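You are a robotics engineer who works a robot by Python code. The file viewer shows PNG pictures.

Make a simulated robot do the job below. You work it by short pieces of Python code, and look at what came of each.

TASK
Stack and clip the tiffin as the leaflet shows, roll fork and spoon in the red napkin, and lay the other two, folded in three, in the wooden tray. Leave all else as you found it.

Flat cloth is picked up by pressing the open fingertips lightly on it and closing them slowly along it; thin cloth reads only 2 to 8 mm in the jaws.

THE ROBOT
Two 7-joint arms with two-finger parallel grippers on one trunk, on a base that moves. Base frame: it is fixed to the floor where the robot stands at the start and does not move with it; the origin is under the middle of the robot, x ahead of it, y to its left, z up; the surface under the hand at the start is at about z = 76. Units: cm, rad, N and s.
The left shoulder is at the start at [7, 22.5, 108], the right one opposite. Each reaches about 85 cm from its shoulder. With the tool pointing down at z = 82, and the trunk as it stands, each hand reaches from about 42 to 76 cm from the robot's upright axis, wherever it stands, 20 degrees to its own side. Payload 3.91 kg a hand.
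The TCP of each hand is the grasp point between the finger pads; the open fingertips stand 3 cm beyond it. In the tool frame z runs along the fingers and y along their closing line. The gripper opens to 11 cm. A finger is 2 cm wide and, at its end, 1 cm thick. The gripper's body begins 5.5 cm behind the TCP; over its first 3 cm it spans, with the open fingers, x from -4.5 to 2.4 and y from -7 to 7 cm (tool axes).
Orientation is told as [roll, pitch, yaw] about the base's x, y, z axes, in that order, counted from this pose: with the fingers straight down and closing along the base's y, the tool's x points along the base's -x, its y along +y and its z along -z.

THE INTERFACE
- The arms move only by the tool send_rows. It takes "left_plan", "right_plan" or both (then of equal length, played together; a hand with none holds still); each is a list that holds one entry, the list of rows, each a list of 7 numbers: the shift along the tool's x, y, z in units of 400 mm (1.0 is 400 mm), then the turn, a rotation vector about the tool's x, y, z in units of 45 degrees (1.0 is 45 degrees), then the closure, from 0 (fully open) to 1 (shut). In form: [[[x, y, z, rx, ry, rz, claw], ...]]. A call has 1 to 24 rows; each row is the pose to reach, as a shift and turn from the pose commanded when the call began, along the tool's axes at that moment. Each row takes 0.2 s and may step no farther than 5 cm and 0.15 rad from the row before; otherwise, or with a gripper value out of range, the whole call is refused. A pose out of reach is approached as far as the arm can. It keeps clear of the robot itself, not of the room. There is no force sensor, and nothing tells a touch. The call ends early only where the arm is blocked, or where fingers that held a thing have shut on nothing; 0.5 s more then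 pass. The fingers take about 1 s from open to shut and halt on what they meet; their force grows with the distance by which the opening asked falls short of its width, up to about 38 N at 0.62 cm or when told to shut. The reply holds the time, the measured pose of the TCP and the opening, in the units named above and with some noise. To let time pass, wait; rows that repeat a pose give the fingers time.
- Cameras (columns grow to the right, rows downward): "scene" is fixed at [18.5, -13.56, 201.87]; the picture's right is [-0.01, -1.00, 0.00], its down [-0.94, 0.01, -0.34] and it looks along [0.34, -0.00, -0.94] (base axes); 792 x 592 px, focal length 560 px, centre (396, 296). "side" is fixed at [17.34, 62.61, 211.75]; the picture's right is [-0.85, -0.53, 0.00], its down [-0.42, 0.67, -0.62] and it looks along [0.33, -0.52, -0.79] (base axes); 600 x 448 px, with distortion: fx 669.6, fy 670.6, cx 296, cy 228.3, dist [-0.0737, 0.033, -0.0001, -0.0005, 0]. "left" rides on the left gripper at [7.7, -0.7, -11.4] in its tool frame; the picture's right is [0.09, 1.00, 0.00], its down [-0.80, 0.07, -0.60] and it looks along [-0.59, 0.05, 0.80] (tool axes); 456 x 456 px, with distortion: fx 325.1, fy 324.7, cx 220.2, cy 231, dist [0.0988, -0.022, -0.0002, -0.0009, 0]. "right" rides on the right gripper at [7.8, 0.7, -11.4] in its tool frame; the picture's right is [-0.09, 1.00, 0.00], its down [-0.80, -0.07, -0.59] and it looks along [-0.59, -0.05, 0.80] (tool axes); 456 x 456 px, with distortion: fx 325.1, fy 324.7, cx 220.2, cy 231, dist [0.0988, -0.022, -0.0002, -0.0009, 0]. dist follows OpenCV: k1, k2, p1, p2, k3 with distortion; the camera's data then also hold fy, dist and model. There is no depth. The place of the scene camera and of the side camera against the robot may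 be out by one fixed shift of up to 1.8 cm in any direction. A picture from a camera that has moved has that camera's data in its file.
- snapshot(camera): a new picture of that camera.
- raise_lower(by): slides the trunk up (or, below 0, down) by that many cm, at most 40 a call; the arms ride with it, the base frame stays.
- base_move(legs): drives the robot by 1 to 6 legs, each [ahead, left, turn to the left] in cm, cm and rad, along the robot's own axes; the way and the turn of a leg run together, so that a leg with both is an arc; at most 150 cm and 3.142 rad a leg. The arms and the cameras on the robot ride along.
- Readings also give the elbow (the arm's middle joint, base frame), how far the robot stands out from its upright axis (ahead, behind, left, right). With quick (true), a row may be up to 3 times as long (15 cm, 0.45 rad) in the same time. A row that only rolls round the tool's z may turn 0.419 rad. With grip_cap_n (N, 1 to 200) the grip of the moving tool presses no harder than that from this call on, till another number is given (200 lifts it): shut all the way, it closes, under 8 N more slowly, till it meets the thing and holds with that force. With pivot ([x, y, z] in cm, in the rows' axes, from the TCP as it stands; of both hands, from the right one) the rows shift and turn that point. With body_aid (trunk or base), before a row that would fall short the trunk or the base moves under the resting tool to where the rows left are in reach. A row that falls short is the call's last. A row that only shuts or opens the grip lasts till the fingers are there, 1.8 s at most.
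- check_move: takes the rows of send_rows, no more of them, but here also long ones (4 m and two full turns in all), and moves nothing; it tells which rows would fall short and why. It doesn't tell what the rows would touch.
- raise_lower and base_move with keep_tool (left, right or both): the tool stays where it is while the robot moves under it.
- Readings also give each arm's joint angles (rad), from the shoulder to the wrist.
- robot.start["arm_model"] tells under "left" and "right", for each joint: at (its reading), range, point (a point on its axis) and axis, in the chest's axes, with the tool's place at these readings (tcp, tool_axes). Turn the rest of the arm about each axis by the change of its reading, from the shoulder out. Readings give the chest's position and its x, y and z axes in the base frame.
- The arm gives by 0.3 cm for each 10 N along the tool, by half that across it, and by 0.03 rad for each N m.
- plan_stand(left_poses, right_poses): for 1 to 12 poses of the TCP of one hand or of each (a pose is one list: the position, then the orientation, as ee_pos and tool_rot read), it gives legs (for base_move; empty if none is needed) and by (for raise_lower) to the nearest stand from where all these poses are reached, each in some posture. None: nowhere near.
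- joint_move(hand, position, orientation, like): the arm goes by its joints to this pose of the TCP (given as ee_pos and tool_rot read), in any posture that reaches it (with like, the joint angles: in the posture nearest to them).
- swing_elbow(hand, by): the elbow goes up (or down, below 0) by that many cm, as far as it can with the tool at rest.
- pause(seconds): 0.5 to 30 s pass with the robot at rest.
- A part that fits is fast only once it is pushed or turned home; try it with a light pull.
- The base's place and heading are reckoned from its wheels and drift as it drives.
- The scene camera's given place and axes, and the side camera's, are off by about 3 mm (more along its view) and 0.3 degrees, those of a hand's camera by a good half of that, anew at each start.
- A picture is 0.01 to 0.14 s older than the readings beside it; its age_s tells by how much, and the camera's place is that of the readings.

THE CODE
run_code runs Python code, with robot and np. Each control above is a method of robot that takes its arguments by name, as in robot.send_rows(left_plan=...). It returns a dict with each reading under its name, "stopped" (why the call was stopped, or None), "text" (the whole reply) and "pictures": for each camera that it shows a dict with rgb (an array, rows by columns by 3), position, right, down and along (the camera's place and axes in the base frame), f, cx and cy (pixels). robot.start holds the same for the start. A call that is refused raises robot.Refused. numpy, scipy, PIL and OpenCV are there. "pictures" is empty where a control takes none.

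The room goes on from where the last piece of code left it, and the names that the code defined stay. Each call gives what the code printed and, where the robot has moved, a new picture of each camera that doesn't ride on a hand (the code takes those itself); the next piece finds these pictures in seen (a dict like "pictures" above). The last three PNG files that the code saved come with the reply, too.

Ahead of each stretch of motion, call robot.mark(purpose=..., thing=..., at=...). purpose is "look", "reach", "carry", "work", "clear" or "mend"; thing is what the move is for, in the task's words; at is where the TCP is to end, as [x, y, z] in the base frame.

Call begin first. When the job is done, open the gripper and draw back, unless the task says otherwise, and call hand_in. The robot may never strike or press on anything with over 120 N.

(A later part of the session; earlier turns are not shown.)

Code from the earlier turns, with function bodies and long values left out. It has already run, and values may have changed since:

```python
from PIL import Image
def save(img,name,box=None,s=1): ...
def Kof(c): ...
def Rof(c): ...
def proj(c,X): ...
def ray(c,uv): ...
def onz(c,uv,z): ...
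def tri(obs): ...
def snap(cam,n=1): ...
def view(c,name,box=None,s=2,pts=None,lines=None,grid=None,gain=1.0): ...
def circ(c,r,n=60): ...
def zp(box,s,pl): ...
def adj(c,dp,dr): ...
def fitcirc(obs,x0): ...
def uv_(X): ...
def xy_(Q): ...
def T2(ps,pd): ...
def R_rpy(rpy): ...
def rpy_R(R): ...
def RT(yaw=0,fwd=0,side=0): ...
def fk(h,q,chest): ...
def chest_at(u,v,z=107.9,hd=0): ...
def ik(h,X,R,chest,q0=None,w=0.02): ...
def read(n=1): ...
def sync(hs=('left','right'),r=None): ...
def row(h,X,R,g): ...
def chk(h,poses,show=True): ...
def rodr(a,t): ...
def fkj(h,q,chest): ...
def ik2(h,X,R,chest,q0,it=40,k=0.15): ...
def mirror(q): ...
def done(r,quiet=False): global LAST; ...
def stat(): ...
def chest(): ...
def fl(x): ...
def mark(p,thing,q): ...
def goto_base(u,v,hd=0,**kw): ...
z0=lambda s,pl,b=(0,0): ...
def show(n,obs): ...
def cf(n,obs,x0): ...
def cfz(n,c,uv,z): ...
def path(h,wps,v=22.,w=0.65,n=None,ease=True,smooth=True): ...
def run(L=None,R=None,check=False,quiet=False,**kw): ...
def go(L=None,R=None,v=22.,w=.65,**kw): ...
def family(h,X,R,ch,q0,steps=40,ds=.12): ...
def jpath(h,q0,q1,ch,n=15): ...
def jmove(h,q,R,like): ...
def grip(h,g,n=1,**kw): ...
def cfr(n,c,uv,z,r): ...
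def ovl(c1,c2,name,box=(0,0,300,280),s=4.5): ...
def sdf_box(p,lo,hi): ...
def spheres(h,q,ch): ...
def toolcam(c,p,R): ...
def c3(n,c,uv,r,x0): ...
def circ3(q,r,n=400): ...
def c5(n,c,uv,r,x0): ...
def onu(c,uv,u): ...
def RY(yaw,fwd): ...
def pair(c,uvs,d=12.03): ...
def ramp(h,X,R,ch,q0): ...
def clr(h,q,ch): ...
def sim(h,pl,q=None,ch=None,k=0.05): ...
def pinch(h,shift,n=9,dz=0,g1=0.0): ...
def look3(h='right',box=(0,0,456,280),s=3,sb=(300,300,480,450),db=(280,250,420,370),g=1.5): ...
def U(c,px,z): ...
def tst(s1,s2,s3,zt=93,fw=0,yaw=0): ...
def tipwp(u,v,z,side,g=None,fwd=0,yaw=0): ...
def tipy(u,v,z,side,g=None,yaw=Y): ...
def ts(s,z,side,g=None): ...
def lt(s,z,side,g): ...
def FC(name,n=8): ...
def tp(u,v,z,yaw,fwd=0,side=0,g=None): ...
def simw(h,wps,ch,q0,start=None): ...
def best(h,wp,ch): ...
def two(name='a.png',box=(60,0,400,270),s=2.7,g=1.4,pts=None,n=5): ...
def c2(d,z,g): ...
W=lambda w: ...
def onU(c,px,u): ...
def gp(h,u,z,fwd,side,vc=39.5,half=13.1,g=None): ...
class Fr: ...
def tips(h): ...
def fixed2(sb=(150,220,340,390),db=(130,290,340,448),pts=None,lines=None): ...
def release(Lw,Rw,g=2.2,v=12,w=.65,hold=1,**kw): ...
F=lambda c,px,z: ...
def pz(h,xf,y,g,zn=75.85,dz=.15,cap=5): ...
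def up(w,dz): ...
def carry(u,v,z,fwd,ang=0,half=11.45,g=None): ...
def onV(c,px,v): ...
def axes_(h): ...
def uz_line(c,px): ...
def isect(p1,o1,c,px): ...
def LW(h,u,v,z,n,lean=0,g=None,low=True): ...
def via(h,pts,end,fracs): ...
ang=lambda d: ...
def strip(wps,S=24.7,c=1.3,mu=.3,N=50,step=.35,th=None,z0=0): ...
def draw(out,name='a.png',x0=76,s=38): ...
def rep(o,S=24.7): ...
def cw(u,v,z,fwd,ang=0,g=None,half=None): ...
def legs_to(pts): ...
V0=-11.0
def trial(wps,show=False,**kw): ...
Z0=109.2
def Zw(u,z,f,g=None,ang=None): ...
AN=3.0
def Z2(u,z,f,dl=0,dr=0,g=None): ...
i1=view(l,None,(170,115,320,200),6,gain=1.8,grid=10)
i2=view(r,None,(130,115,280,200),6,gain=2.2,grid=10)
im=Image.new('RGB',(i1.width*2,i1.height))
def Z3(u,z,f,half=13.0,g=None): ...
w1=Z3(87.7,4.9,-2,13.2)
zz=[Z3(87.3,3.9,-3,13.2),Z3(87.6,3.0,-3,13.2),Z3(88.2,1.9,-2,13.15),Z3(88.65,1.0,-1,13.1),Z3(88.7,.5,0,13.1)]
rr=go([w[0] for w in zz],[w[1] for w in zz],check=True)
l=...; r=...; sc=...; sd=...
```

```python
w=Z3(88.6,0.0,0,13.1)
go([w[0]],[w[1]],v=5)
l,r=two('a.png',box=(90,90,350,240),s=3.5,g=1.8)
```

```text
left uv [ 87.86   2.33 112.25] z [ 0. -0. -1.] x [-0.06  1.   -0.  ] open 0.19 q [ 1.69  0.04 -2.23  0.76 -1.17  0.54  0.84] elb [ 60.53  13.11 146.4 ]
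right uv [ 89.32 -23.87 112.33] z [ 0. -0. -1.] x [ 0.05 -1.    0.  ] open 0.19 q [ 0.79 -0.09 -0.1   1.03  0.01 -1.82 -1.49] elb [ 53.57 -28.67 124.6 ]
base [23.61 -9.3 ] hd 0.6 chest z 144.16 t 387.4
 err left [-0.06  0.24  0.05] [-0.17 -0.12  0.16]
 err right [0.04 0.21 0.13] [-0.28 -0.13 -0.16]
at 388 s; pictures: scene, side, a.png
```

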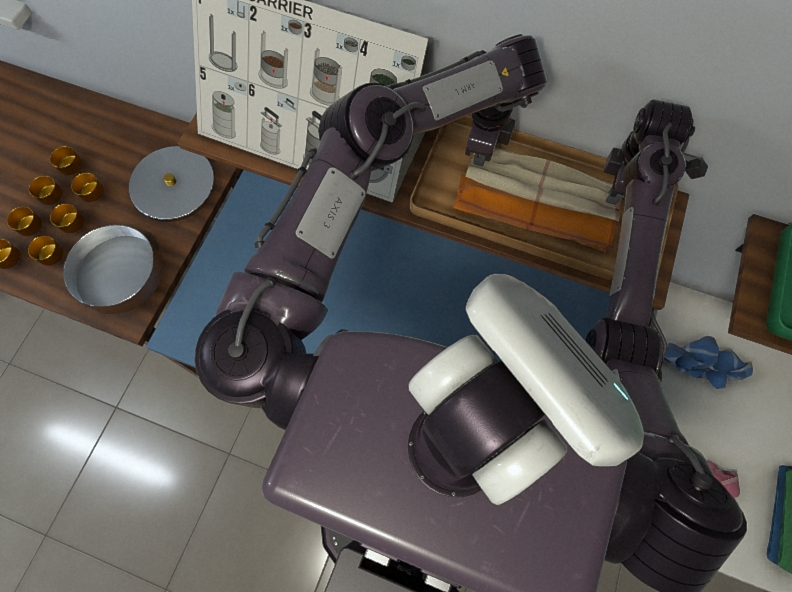

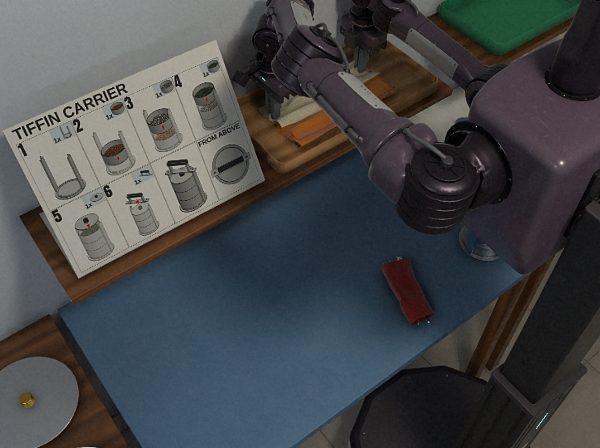

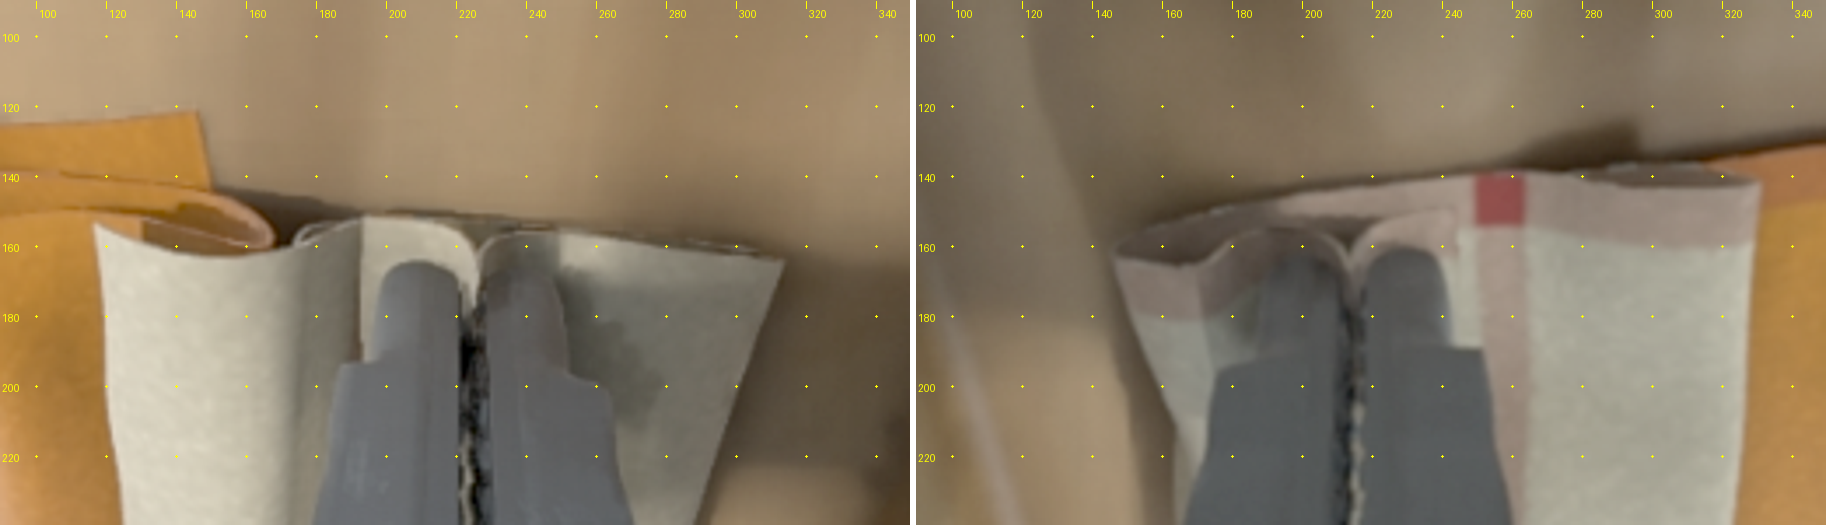

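```python
print(uv_(l['position']))
for z in (108.4,108.8,109.2): print(z,U(l,(146,121),z).round(2))
X,e=tri([(l,(146,121)),(sd,(275.3,130.3)),(sc,(460.7,173.5))]); print(uv_(X),e)
# earlier ray of the same corner, left camera high above the tray's front
o=np.array([75.86,3.22,141.85])+np.array([-11.4*.79-.7*.61,7.7,11.4*.61-.7*.79]); p=np.array([84.2,4.7,109.3]); print('earlier ray at z',[(z,(o+(p-o)*(z-o[2])/(p[2]-o[2])).round(2)) for z in (108.4,108.8,109.2)])
```

```text
[ 86.78  10.09 123.7 ]
108.4 [[ 84.13   4.62 108.4 ]]
108.8 [[ 84.2    4.76 108.8 ]]
109.2 [[ 84.27   4.9  109.2 ]]
[ 84.22   4.98 109.12] [array([-0.8, -2.5]), array([-0.2, -0.3]), array([0.4, 0.3])]
earlier ray at z [(108.4, array([ 84.61,   4.56, 108.4 ])), (108.8, array([ 84.43,   4.62, 108.8 ])), (109.2, array([ 84.25,   4.68, 109.2 ]))]
at 388 s; pictures: none, as the robot has not moved
```

```python
w=Z3(88.55,-0.42,0,13.1)
go([w[0]],[w[1]],v=5)
l,r=two('a.png',box=(90,90,350,240),s=3.5,g=1.8)
```

```text
left uv [ 87.81   2.34 112.04] z [ 0. -0. -1.] x [-0.06  1.   -0.  ] open 0.19 q [ 1.68  0.03 -2.23  0.75 -1.16  0.54  0.84] elb [ 60.53  13.11 146.2 ]
right uv [ 89.26 -23.87 112.18] z [ 0.01 -0.   -1.  ] x [ 0.05 -1.    0.  ] open 0.19 q [ 0.79 -0.09 -0.1   1.03  0.01 -1.81 -1.49] elb [ 53.57 -28.67 124.5 ]
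base [23.61 -9.3 ] hd 0.6 chest z 144.18 t 388.2
 err left [-0.06  0.26  0.26] [-0.16 -0.24  0.16]
 err right [0.02 0.21 0.4 ] [-0.27 -0.3  -0.16]
at 388 s; pictures: scene, side, a.png
```

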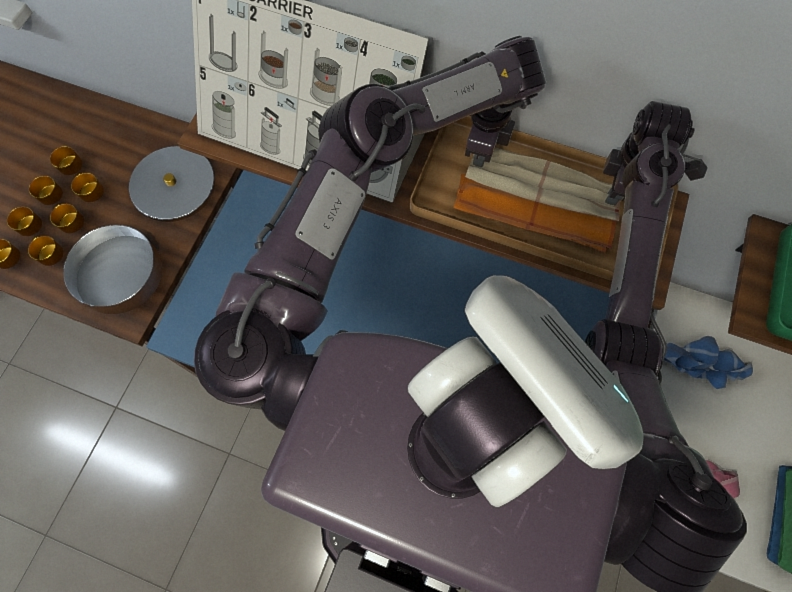

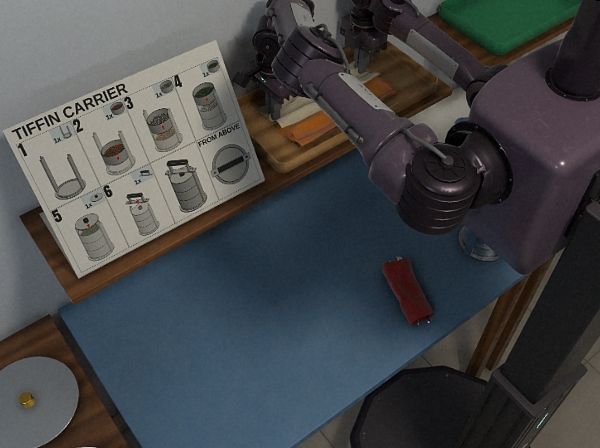

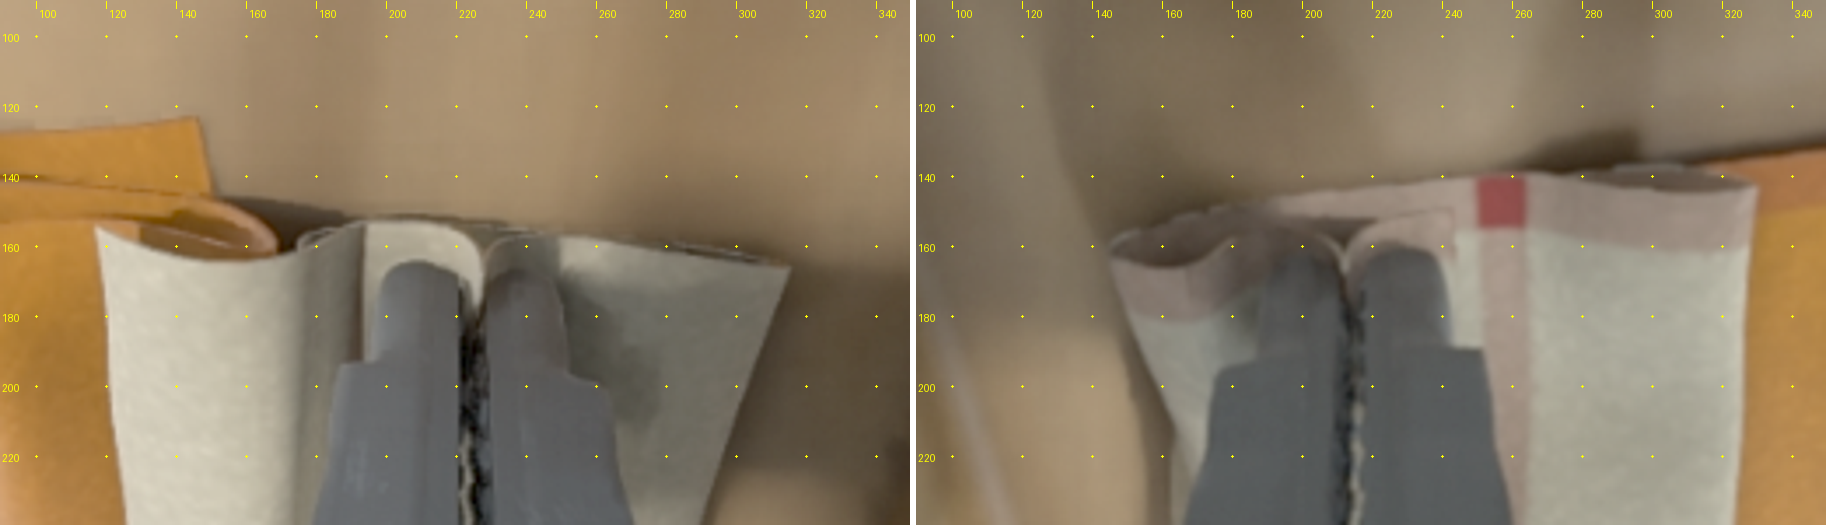

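```python
fz=Fr((88.65,V0),AN)
def sp(h,g,th,zf):
    t=np.radians(th); y=13.1 if h=='left' else -13.1
    return fz.w(h,-g/2*np.cos(t),y,zf+g/2*np.sin(t),-th,0,g)
sched=[(1.0,.5),(1.6,2.5),(2.2,4.5),(2.2,4.5)]
PL=[W(sp('left',g,t,108.82)) for g,t in sched]; PR=[W(sp('right',g,t,108.92)) for g,t in sched]
run(PL+[W(sp('left',3.6,5.5,108.82))],PR+[W(sp('right',3.6,5.5,108.92))],check=True)
mark('work','cream napkin',sp('left',3.6,5.5,108.82)[0])
run(PL,PR)
l,r=two('a.png',box=(90,90,350,240),s=3.5,g=1.8)
```

```text
5 rows: every row is in reach
left uv [ 87.24   2.26 112.12] z [-0.07 -0.   -1.  ] x [-0.06  1.    0.  ] open 2.19 q [ 1.65 -0.06 -2.32  0.6  -1.22  0.7   0.78] elb [ 60.4   10.38 145.2 ]
right uv [ 88.49 -23.97 112.32] z [-0.07 -0.   -1.  ] x [ 0.05 -1.    0.  ] open 2.19 q [ 0.82 -0.09 -0.08  0.99  0.01 -1.87 -1.49] elb [ 54.04 -28.49 125.2 ]
base [23.6  -9.29] hd 0.6 chest z 144.17 t 389.1
 err left [0.13 0.22 0.22] [ 0.13 -0.2   0.16]
 err right [0.02 0.16 0.32] [ 0.02 -0.37 -0.05]
at 389 s; pictures: scene, side, a.png
```

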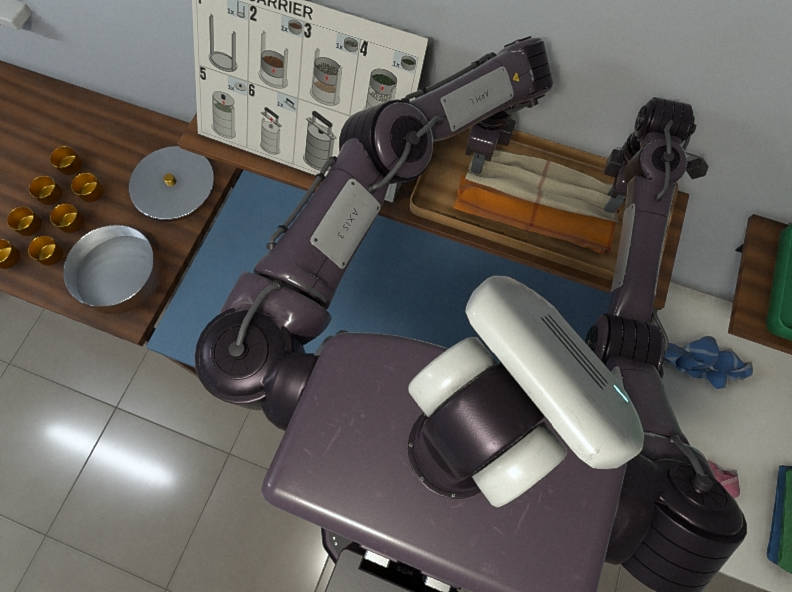

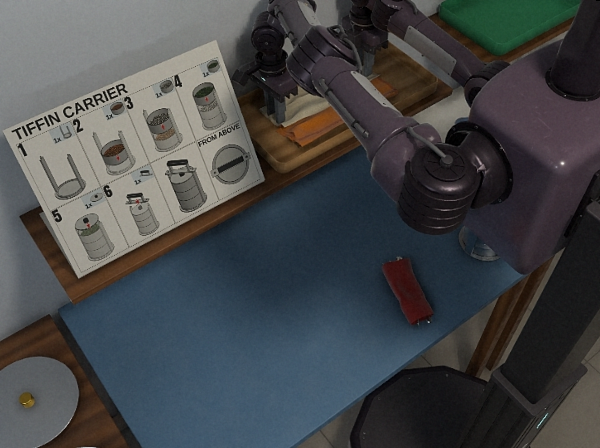

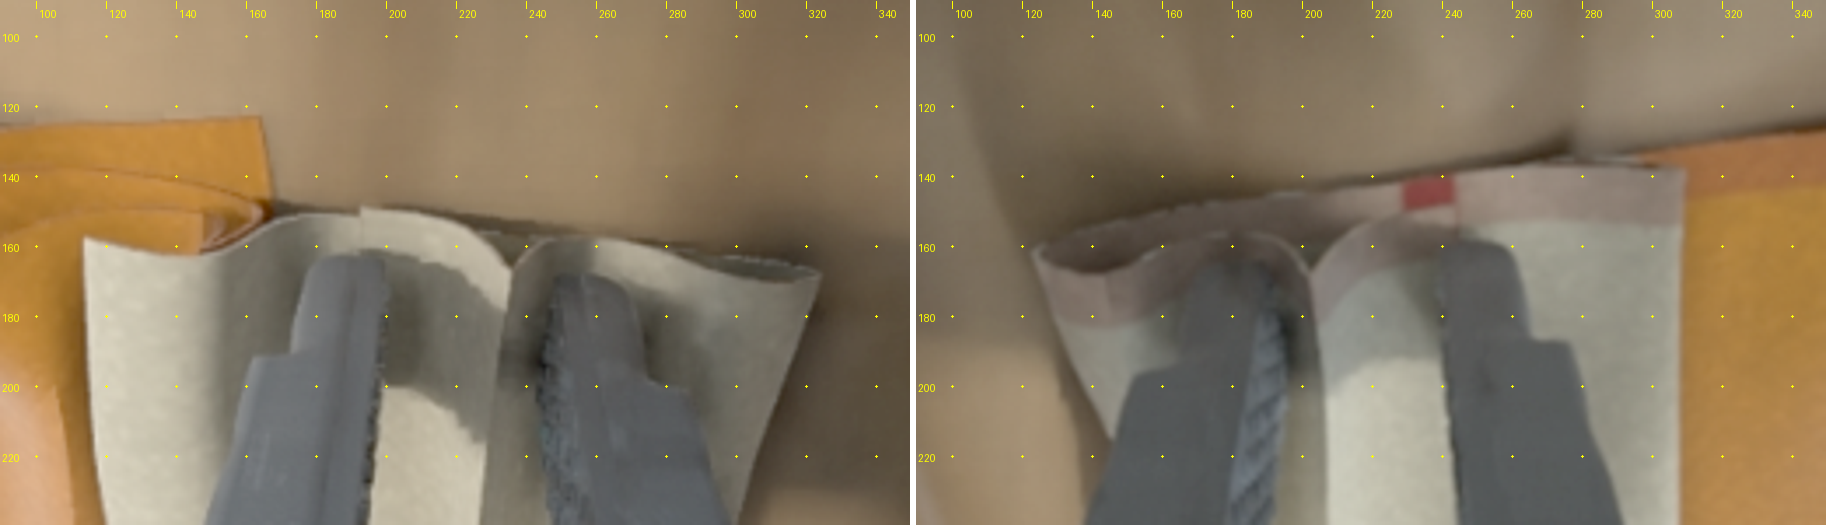

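```python
wl,wr=sp('left',2.2,0,112.3),sp('right',2.2,0,112.4)
mark('clear','cream napkin',wl[0])
go([wl],[wr],v=8)
l,r=two('a.png',box=(40,70,400,260),s=2.6,g=1.7); sc=FC('scene',8); sd=FC('side',8); view(sc,'c.png',(440,120,650,260),7,gain=1.3,grid=10); view(sd,'b.png',(240,30,400,160),8,gain=1.5,grid=10)
```

```text
left uv [ 86.81   2.29 115.36] z [ 0. -0. -1.] x [-0.05  1.   -0.  ] open 2.19 q [ 1.76  0.1  -2.16  0.88 -1.23  0.49  0.86] elb [ 60.26  14.94 148.6 ]
right uv [ 88.21 -23.94 115.42] z [ 0. -0. -1.] x [ 0.05 -1.    0.  ] open 2.19 q [ 0.78 -0.09 -0.09  1.15 -0.   -1.92 -1.48] elb [ 53.22 -28.59 124.2 ]
base [23.61 -9.3 ] hd 0.6 chest z 144.16 t 390.5
 err left [-0.06  0.26  0.06] [-0.11 -0.12 -0.07]
 err right [-0.03  0.2   0.02] [-0.11 -0.12 -0.05]
at 390 s; pictures: scene, side, a.png, c.png, b.png
```

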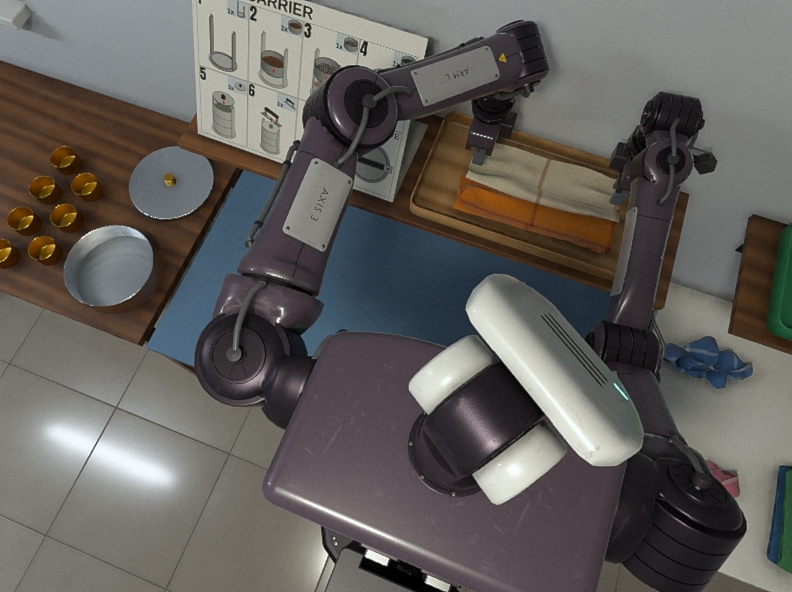

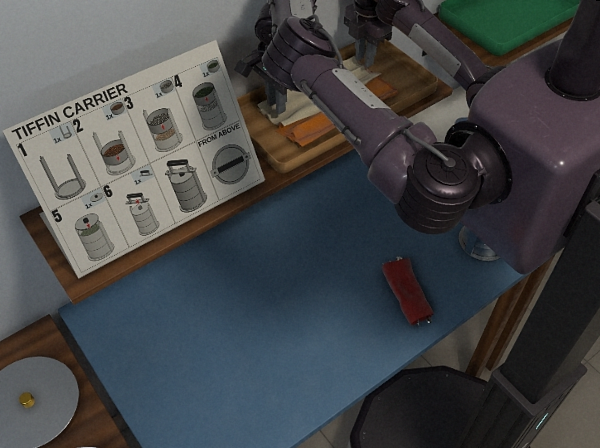

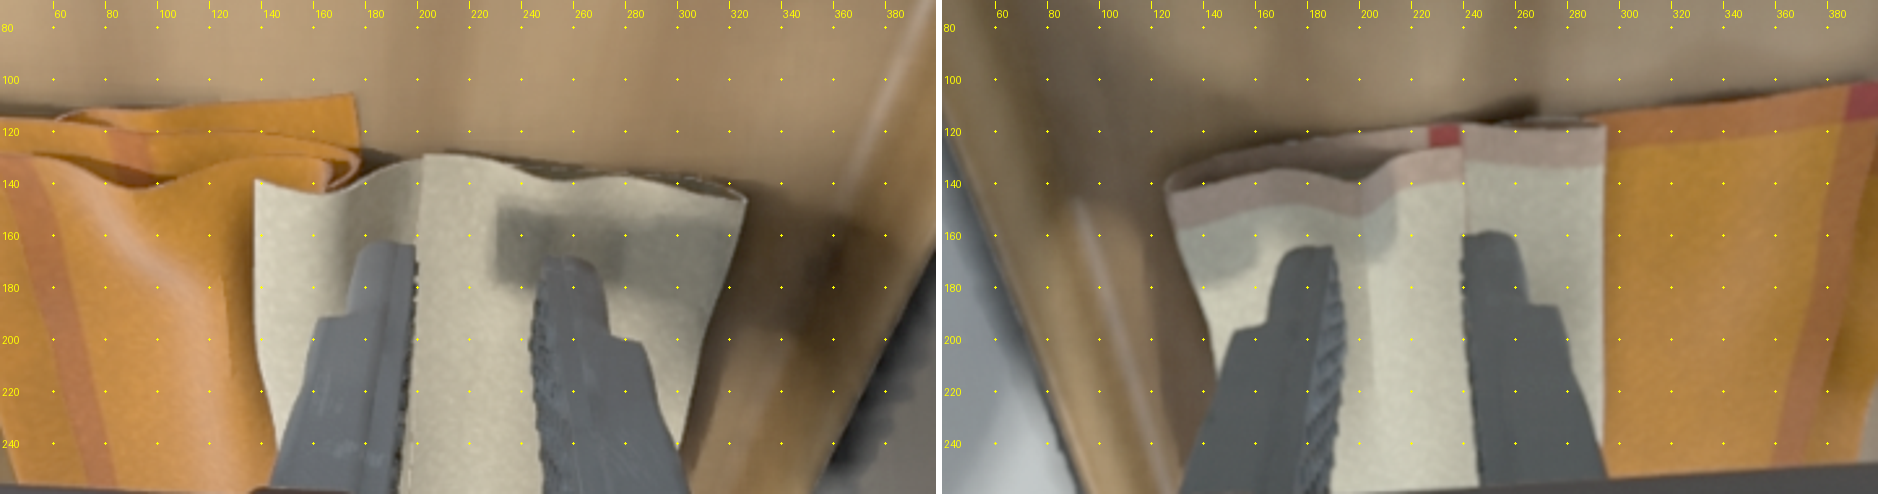

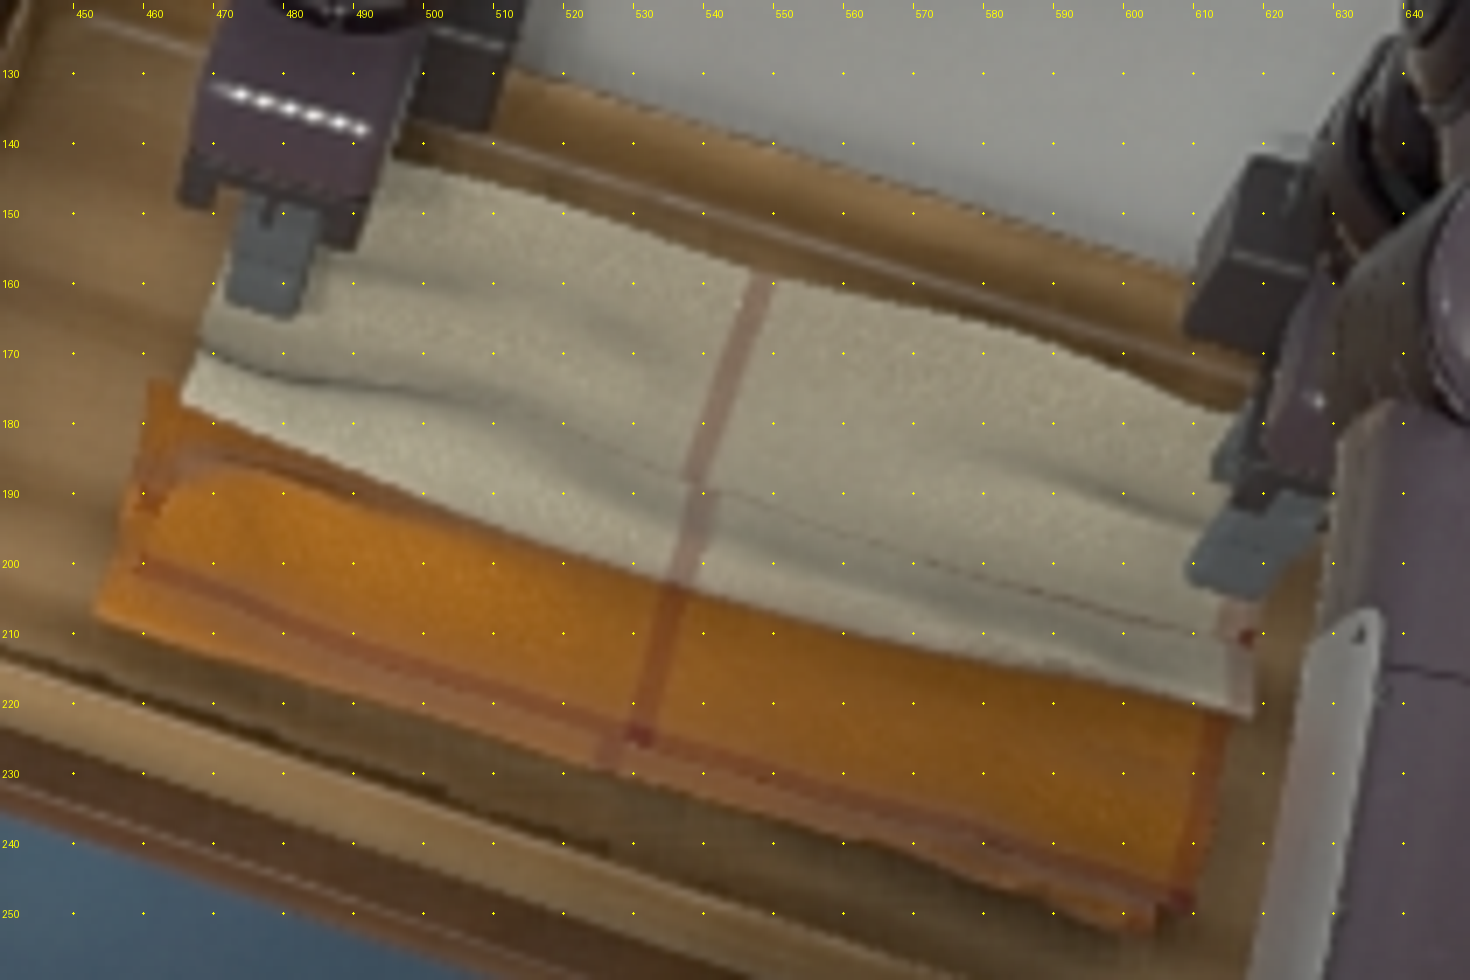

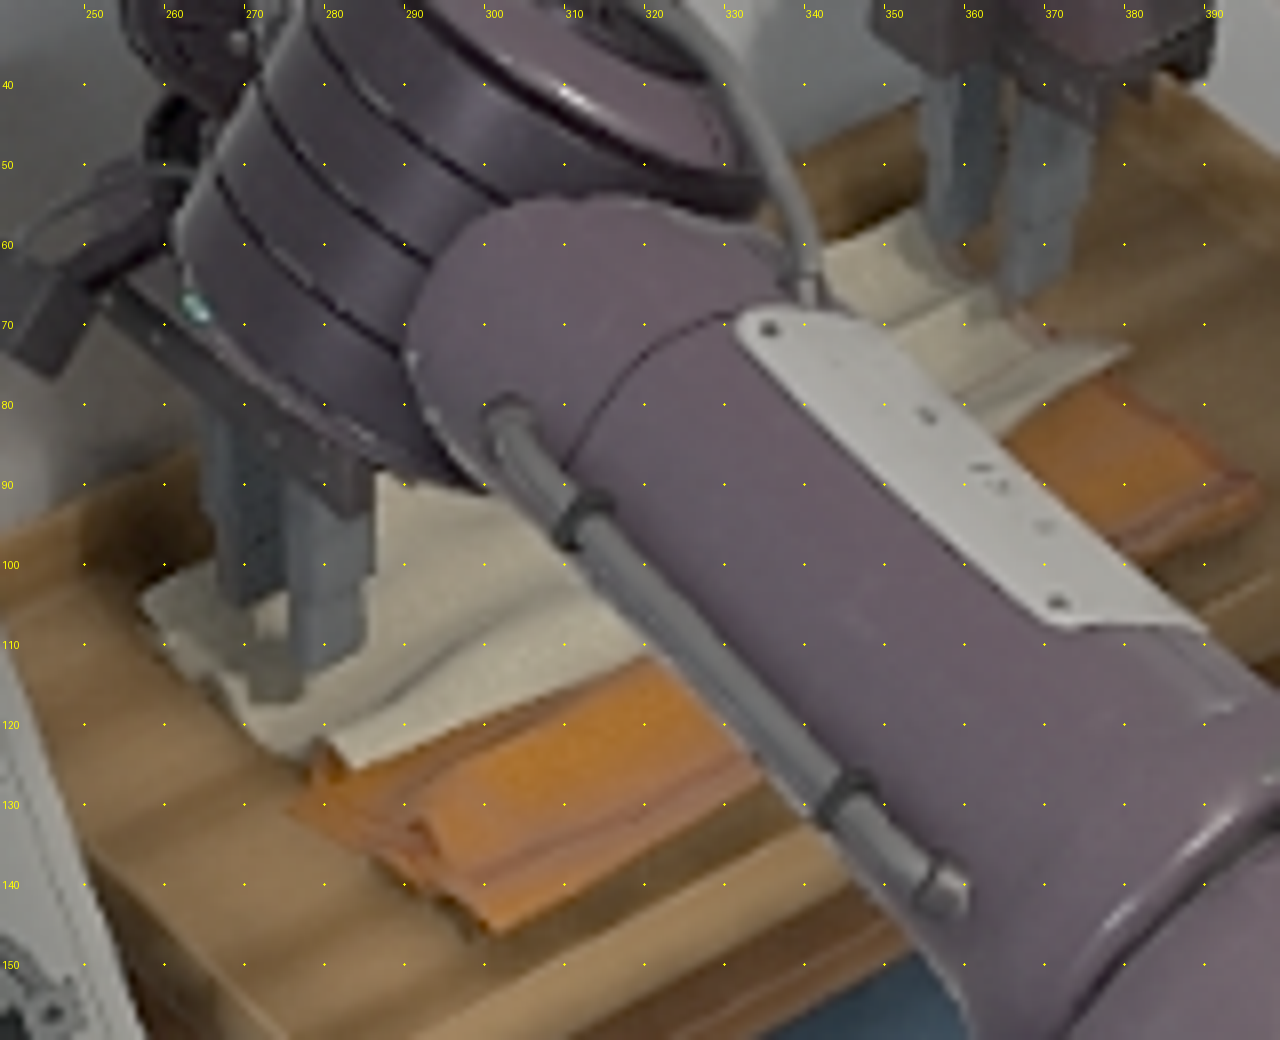

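```python
for nm,obs in [('near fold L',[(l,(137.5,138)),(sc,(465.5,177)),(sd,(284,125.5))]),('near fold R',[(r,(295,117)),(sc,(618.5,222)),(sd,(381,73))]),('far L',[(l,(327,147)),(sd,(257,104.5))]),('top corner L',[(l,(202,128)),(sd,(275.5,124))]),('orange near R',[(sc,(604.5,252.5)),(sd,(396.5,93))]),('orange near L',[(sc,(452.7,207)),(sd,(301.5,146))])]:
    X,e=tri(obs); print(nm,uv_(X).round(1),e)
print('L top edge',U(l,(202,128),109.3).round(1),'far',U(l,(327,147),109.6).round(1),'orange apex',U(l,(178,131),109.2).round(1),'orange bottom corner',U(l,(175,105),108.8).round(1))
print('R top edge',U(r,(240,126),109.4).round(1),'far',U(r,(125,139),109.8).round(1))
print('mid: near',U(sc,(535.5,203),110.4).round(1),'top edge',U(sc,(539,189),109.6).round(1),'far',U(sc,(548.5,158.5),109.6).round(1),'orange near',U(sc,(526,230),109.5).round(1))
print('rim near',U(sc,(530,242.5),112.1).round(1))
view(l,'a.png',(20,80,240,200),8,gain=1.5,grid=10); view(r,'b.png',(220,80,456,200),7.5,gain=1.8,grid=10)
```

```text
near fold L [ 82.6   3.7 111.1] [array([-0.5, -3. ]), array([0.4, 0.2]), array([ 0.1, -0.4])]
near fold R [ 84.3 -26.  109.8] [array([-0.5,  3.5]), array([1.5, 0.7]), array([-0.5,  0.4])]
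far L [ 92.2   4.2 110.4] [array([ 0.2, -0.3]), array([ 0.1, -0. ])]
top corner L [ 85.7   3.8 109.2] [array([-0. ,  0.1]), array([-0.,  0.])]
orange near R [ 77.5 -24.9 109.1] [array([-0.1,  0.9]), array([-0.5, -0.5])]
orange near L [ 76.    4.  110.3] [array([-0. ,  0.6]), array([-0.4, -0.4])]
L top edge [[ 85.7   3.9 109.3]] far [[ 92.6   3.9 109.6]] orange apex [[ 84.4   3.5 109.2]] orange bottom corner [[ 84.1   4.7 108.8]]
R top edge [[ 87.1 -25.7 109.4]] far [[ 93.3 -25.4 109.8]]
mid: near [[ 82.3 -10.2 110.4]] top edge [[ 86.  -10.  109.6]] far [[ 93.2  -9.9 109.6]] orange near [[ 76.8 -10.1 109.5]]
rim near [[ 73.2 -11.3 112.1]]
at 390 s; pictures: a.png, b.png
```

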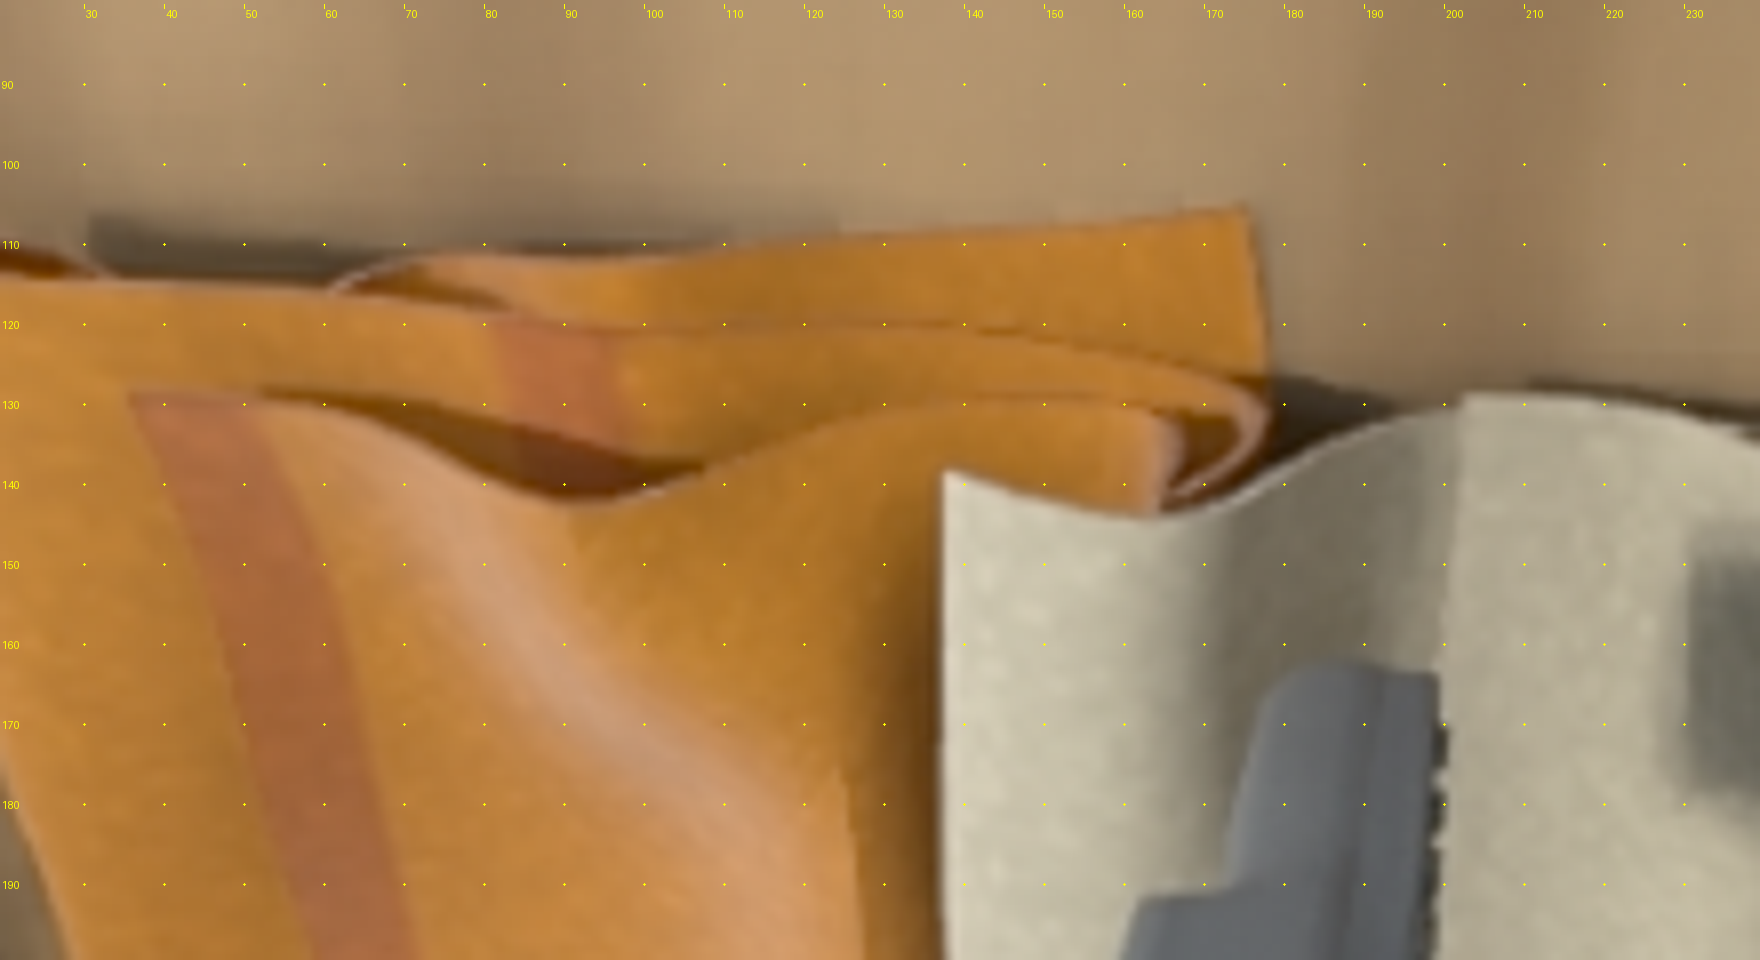

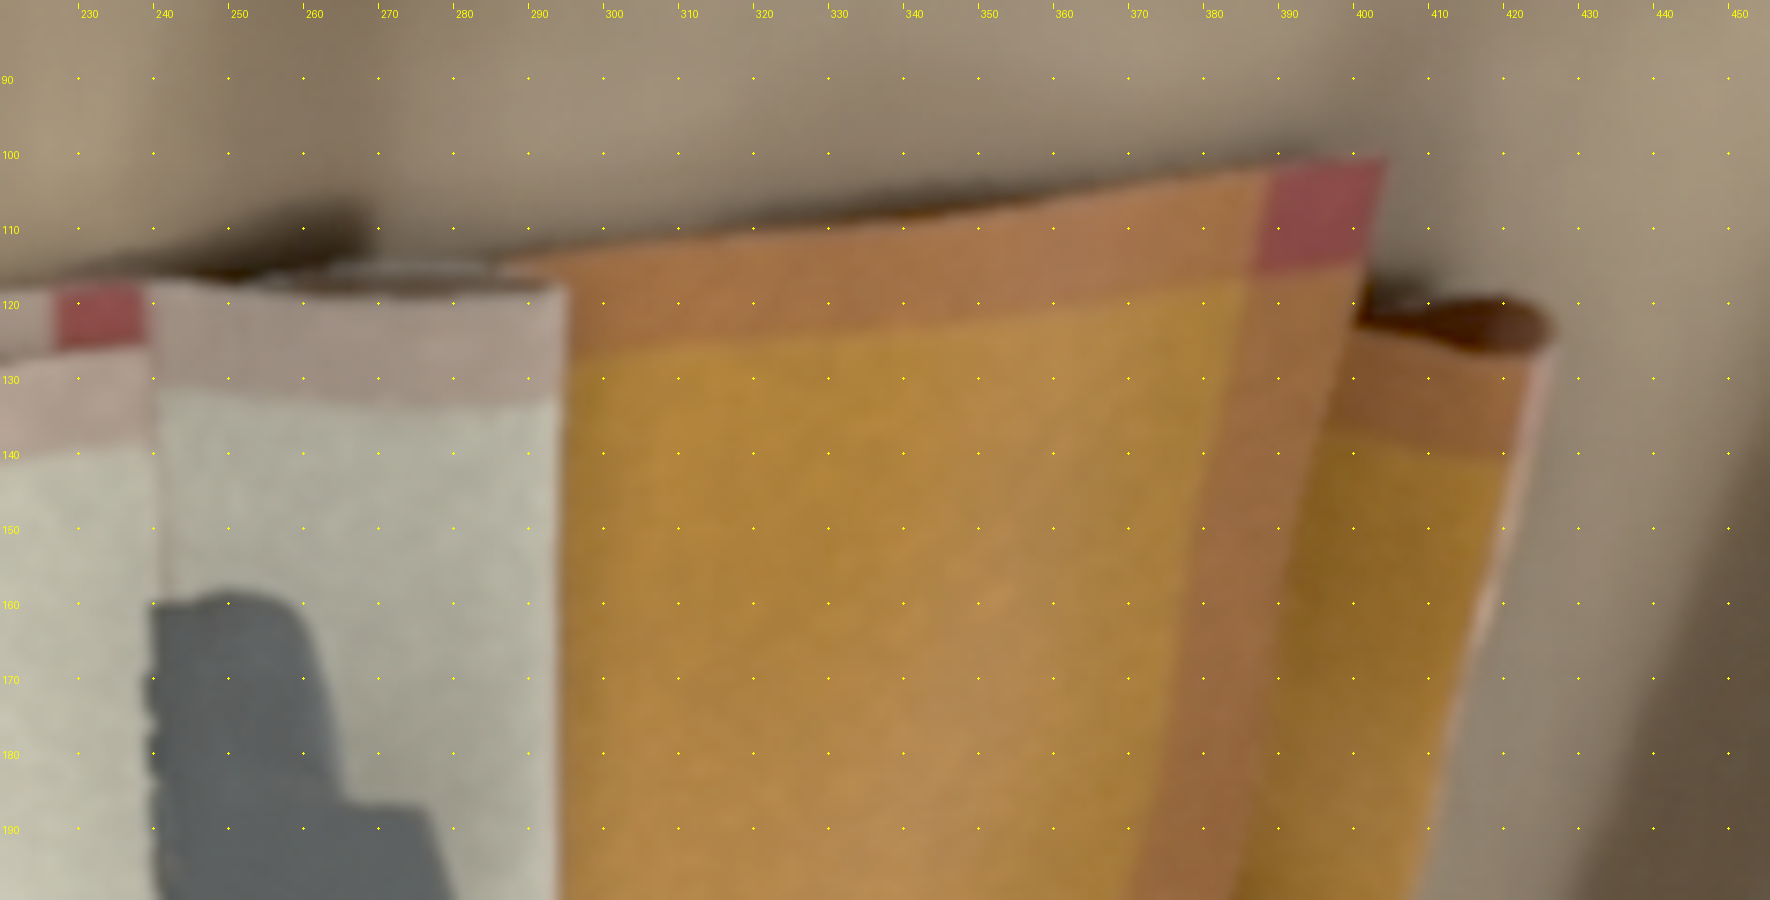

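```python
def fw(h,un,uf,z,y,fwd=0):
    "near pad at un, far pad at uf (along u, at this hand's own v); z of the near fingertip"
    g=uf-un; t=np.radians(fwd); f=Fr(((un+uf)/2,V0+y),2.5)
    return f.w(h,0,0,z+g/2*np.sin(t),fwd,0,g)
l0=fw('left',81.6,86.5,108.82,11.3); r0=fw('right',82.9,88.0,108.92,-11.3)
l1=fw('left',79.3,87.7,108.82,11.3); r1=fw('right',80.1,89.2,108.92,-11.3)
rr=go([up(l0,3.8),l0,l1],[up(r0,3.8),r0,r1],check=True)
if 'every row is in reach' in rr['text']:
    mark('mend','cream napkin',l1[0])
    a=path('left',[up(l0,3.8)],v=8,n=3); b=path('right',[up(r0,3.8)],v=8,n=3)
    a+=[W(up(l0,1.6)),W(up(l0,.3)),W(l0)]; b+=[W(up(r0,1.6)),W(up(r0,.3)),W(r0)]
    run(a,b)
    l,r=two('a.png',box=(20,90,440,260),s=2.2,g=1.7)
```

```text
3 rows: every row is in reach
left uv [ 83.88   0.54 112.04] z [ 0.01 -0.   -1.  ] x [-0.04  1.   -0.  ] open 4.9 q [ 1.71  0.15 -2.1   1.03 -1.19  0.36  0.95] elb [ 60.31  16.46 147.4 ]
right uv [ 85.39 -22.08 112.13] z [ 0. -0. -1.] x [ 0.04 -1.    0.  ] open 5.1 q [ 0.65 -0.09 -0.18  1.24  0.11 -1.89 -1.52] elb [ 50.62 -28.52 121.8 ]
base [23.61 -9.3 ] hd 0.6 chest z 144.25 t 392.1
 err left [-0.17  0.24  0.22] [-0.16 -0.29 -0.14]
 err right [-0.06  0.22  0.21] [-0.11 -0.12 -0.06]
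at 392 s; pictures: scene, side, a.png
```

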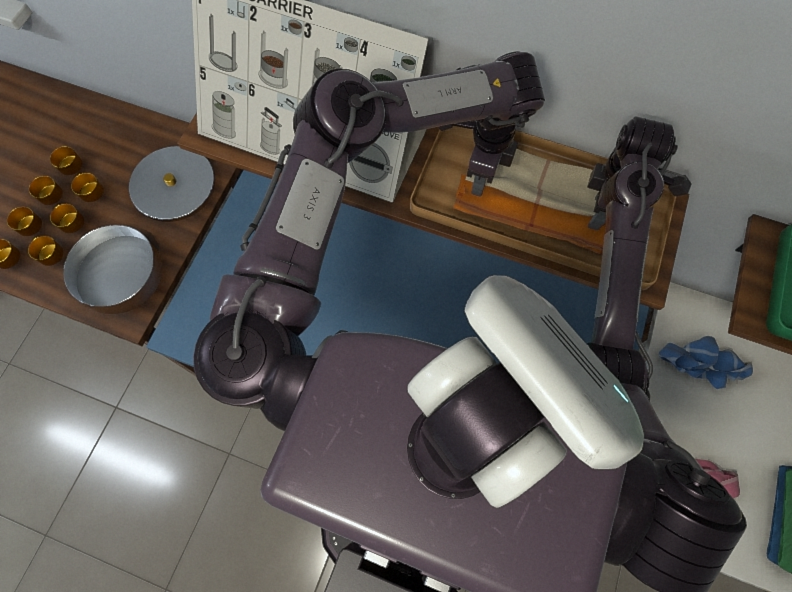

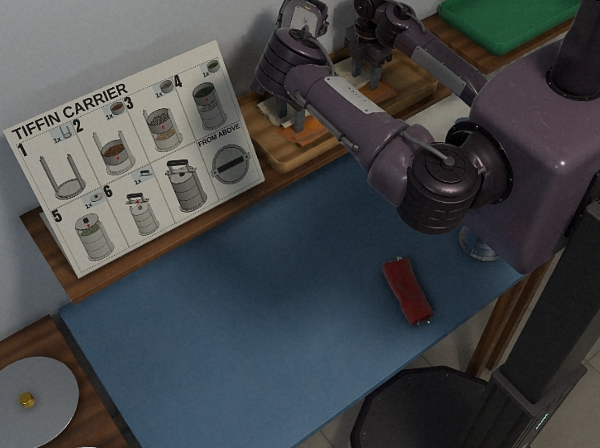

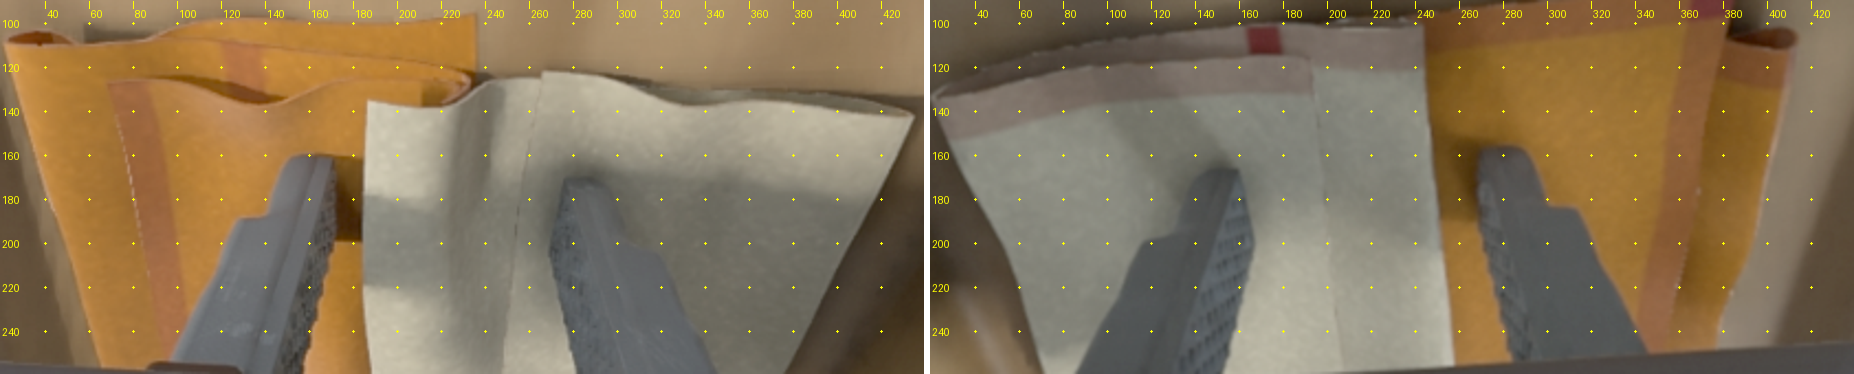

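```python
import inspect
print(l0,l1,r0,r1)
stat()
```

```text
(array([ 84.05,   0.3 , 111.82]), array([[ 0.32,  0.95,  0.  ],
       [ 0.95, -0.32,  0.  ],
       [ 0.  ,  0.  , -1.  ]]), 4.900000000000006) (array([ 83.5 ,   0.3 , 111.82]), array([[ 0.32,  0.95,  0.  ],
       [ 0.95, -0.32,  0.  ],
       [ 0.  ,  0.  , -1.  ]]), 8.400000000000006) (array([ 85.45, -22.3 , 111.92]), array([[-0.32, -0.95,  0.  ],
       [-0.95,  0.32,  0.  ],
       [ 0.  ,  0.  , -1.  ]]), 5.099999999999994) (array([ 84.65, -22.3 , 111.92]), array([[-0.32, -0.95,  0.  ],
       [-0.95,  0.32,  0.  ],
       [ 0.  ,  0.  , -1.  ]]), 9.100000000000009)
left uv [ 83.88   0.54 112.04] z [ 0.01 -0.   -1.  ] x [-0.04  1.   -0.  ] open 4.9 q [ 1.71  0.15 -2.1   1.03 -1.19  0.36  0.95] elb [ 60.31  16.46 147.4 ]
right uv [ 85.39 -22.08 112.13] z [ 0. -0. -1.] x [ 0.04 -1.    0.  ] open 5.1 q [ 0.65 -0.09 -0.18  1.24  0.11 -1.89 -1.52] elb [ 50.62 -28.52 121.8 ]
base [23.61 -9.3 ] hd 0.6 chest z 144.25 t 392.1
at 392 s; pictures: none, as the robot has not moved
```

```python
l,r=two('a.png',box=(0,0,456,456),s=1.9)
sc=FC('scene',8); sd=FC('side',8)
view(sc,'b.png',(440,120,650,260),6,grid=20)
view(sd,'c.png',(240,30,400,160),7,grid=20)
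```

```text
at 392 s; pictures: a.png, b.png, c.png
```

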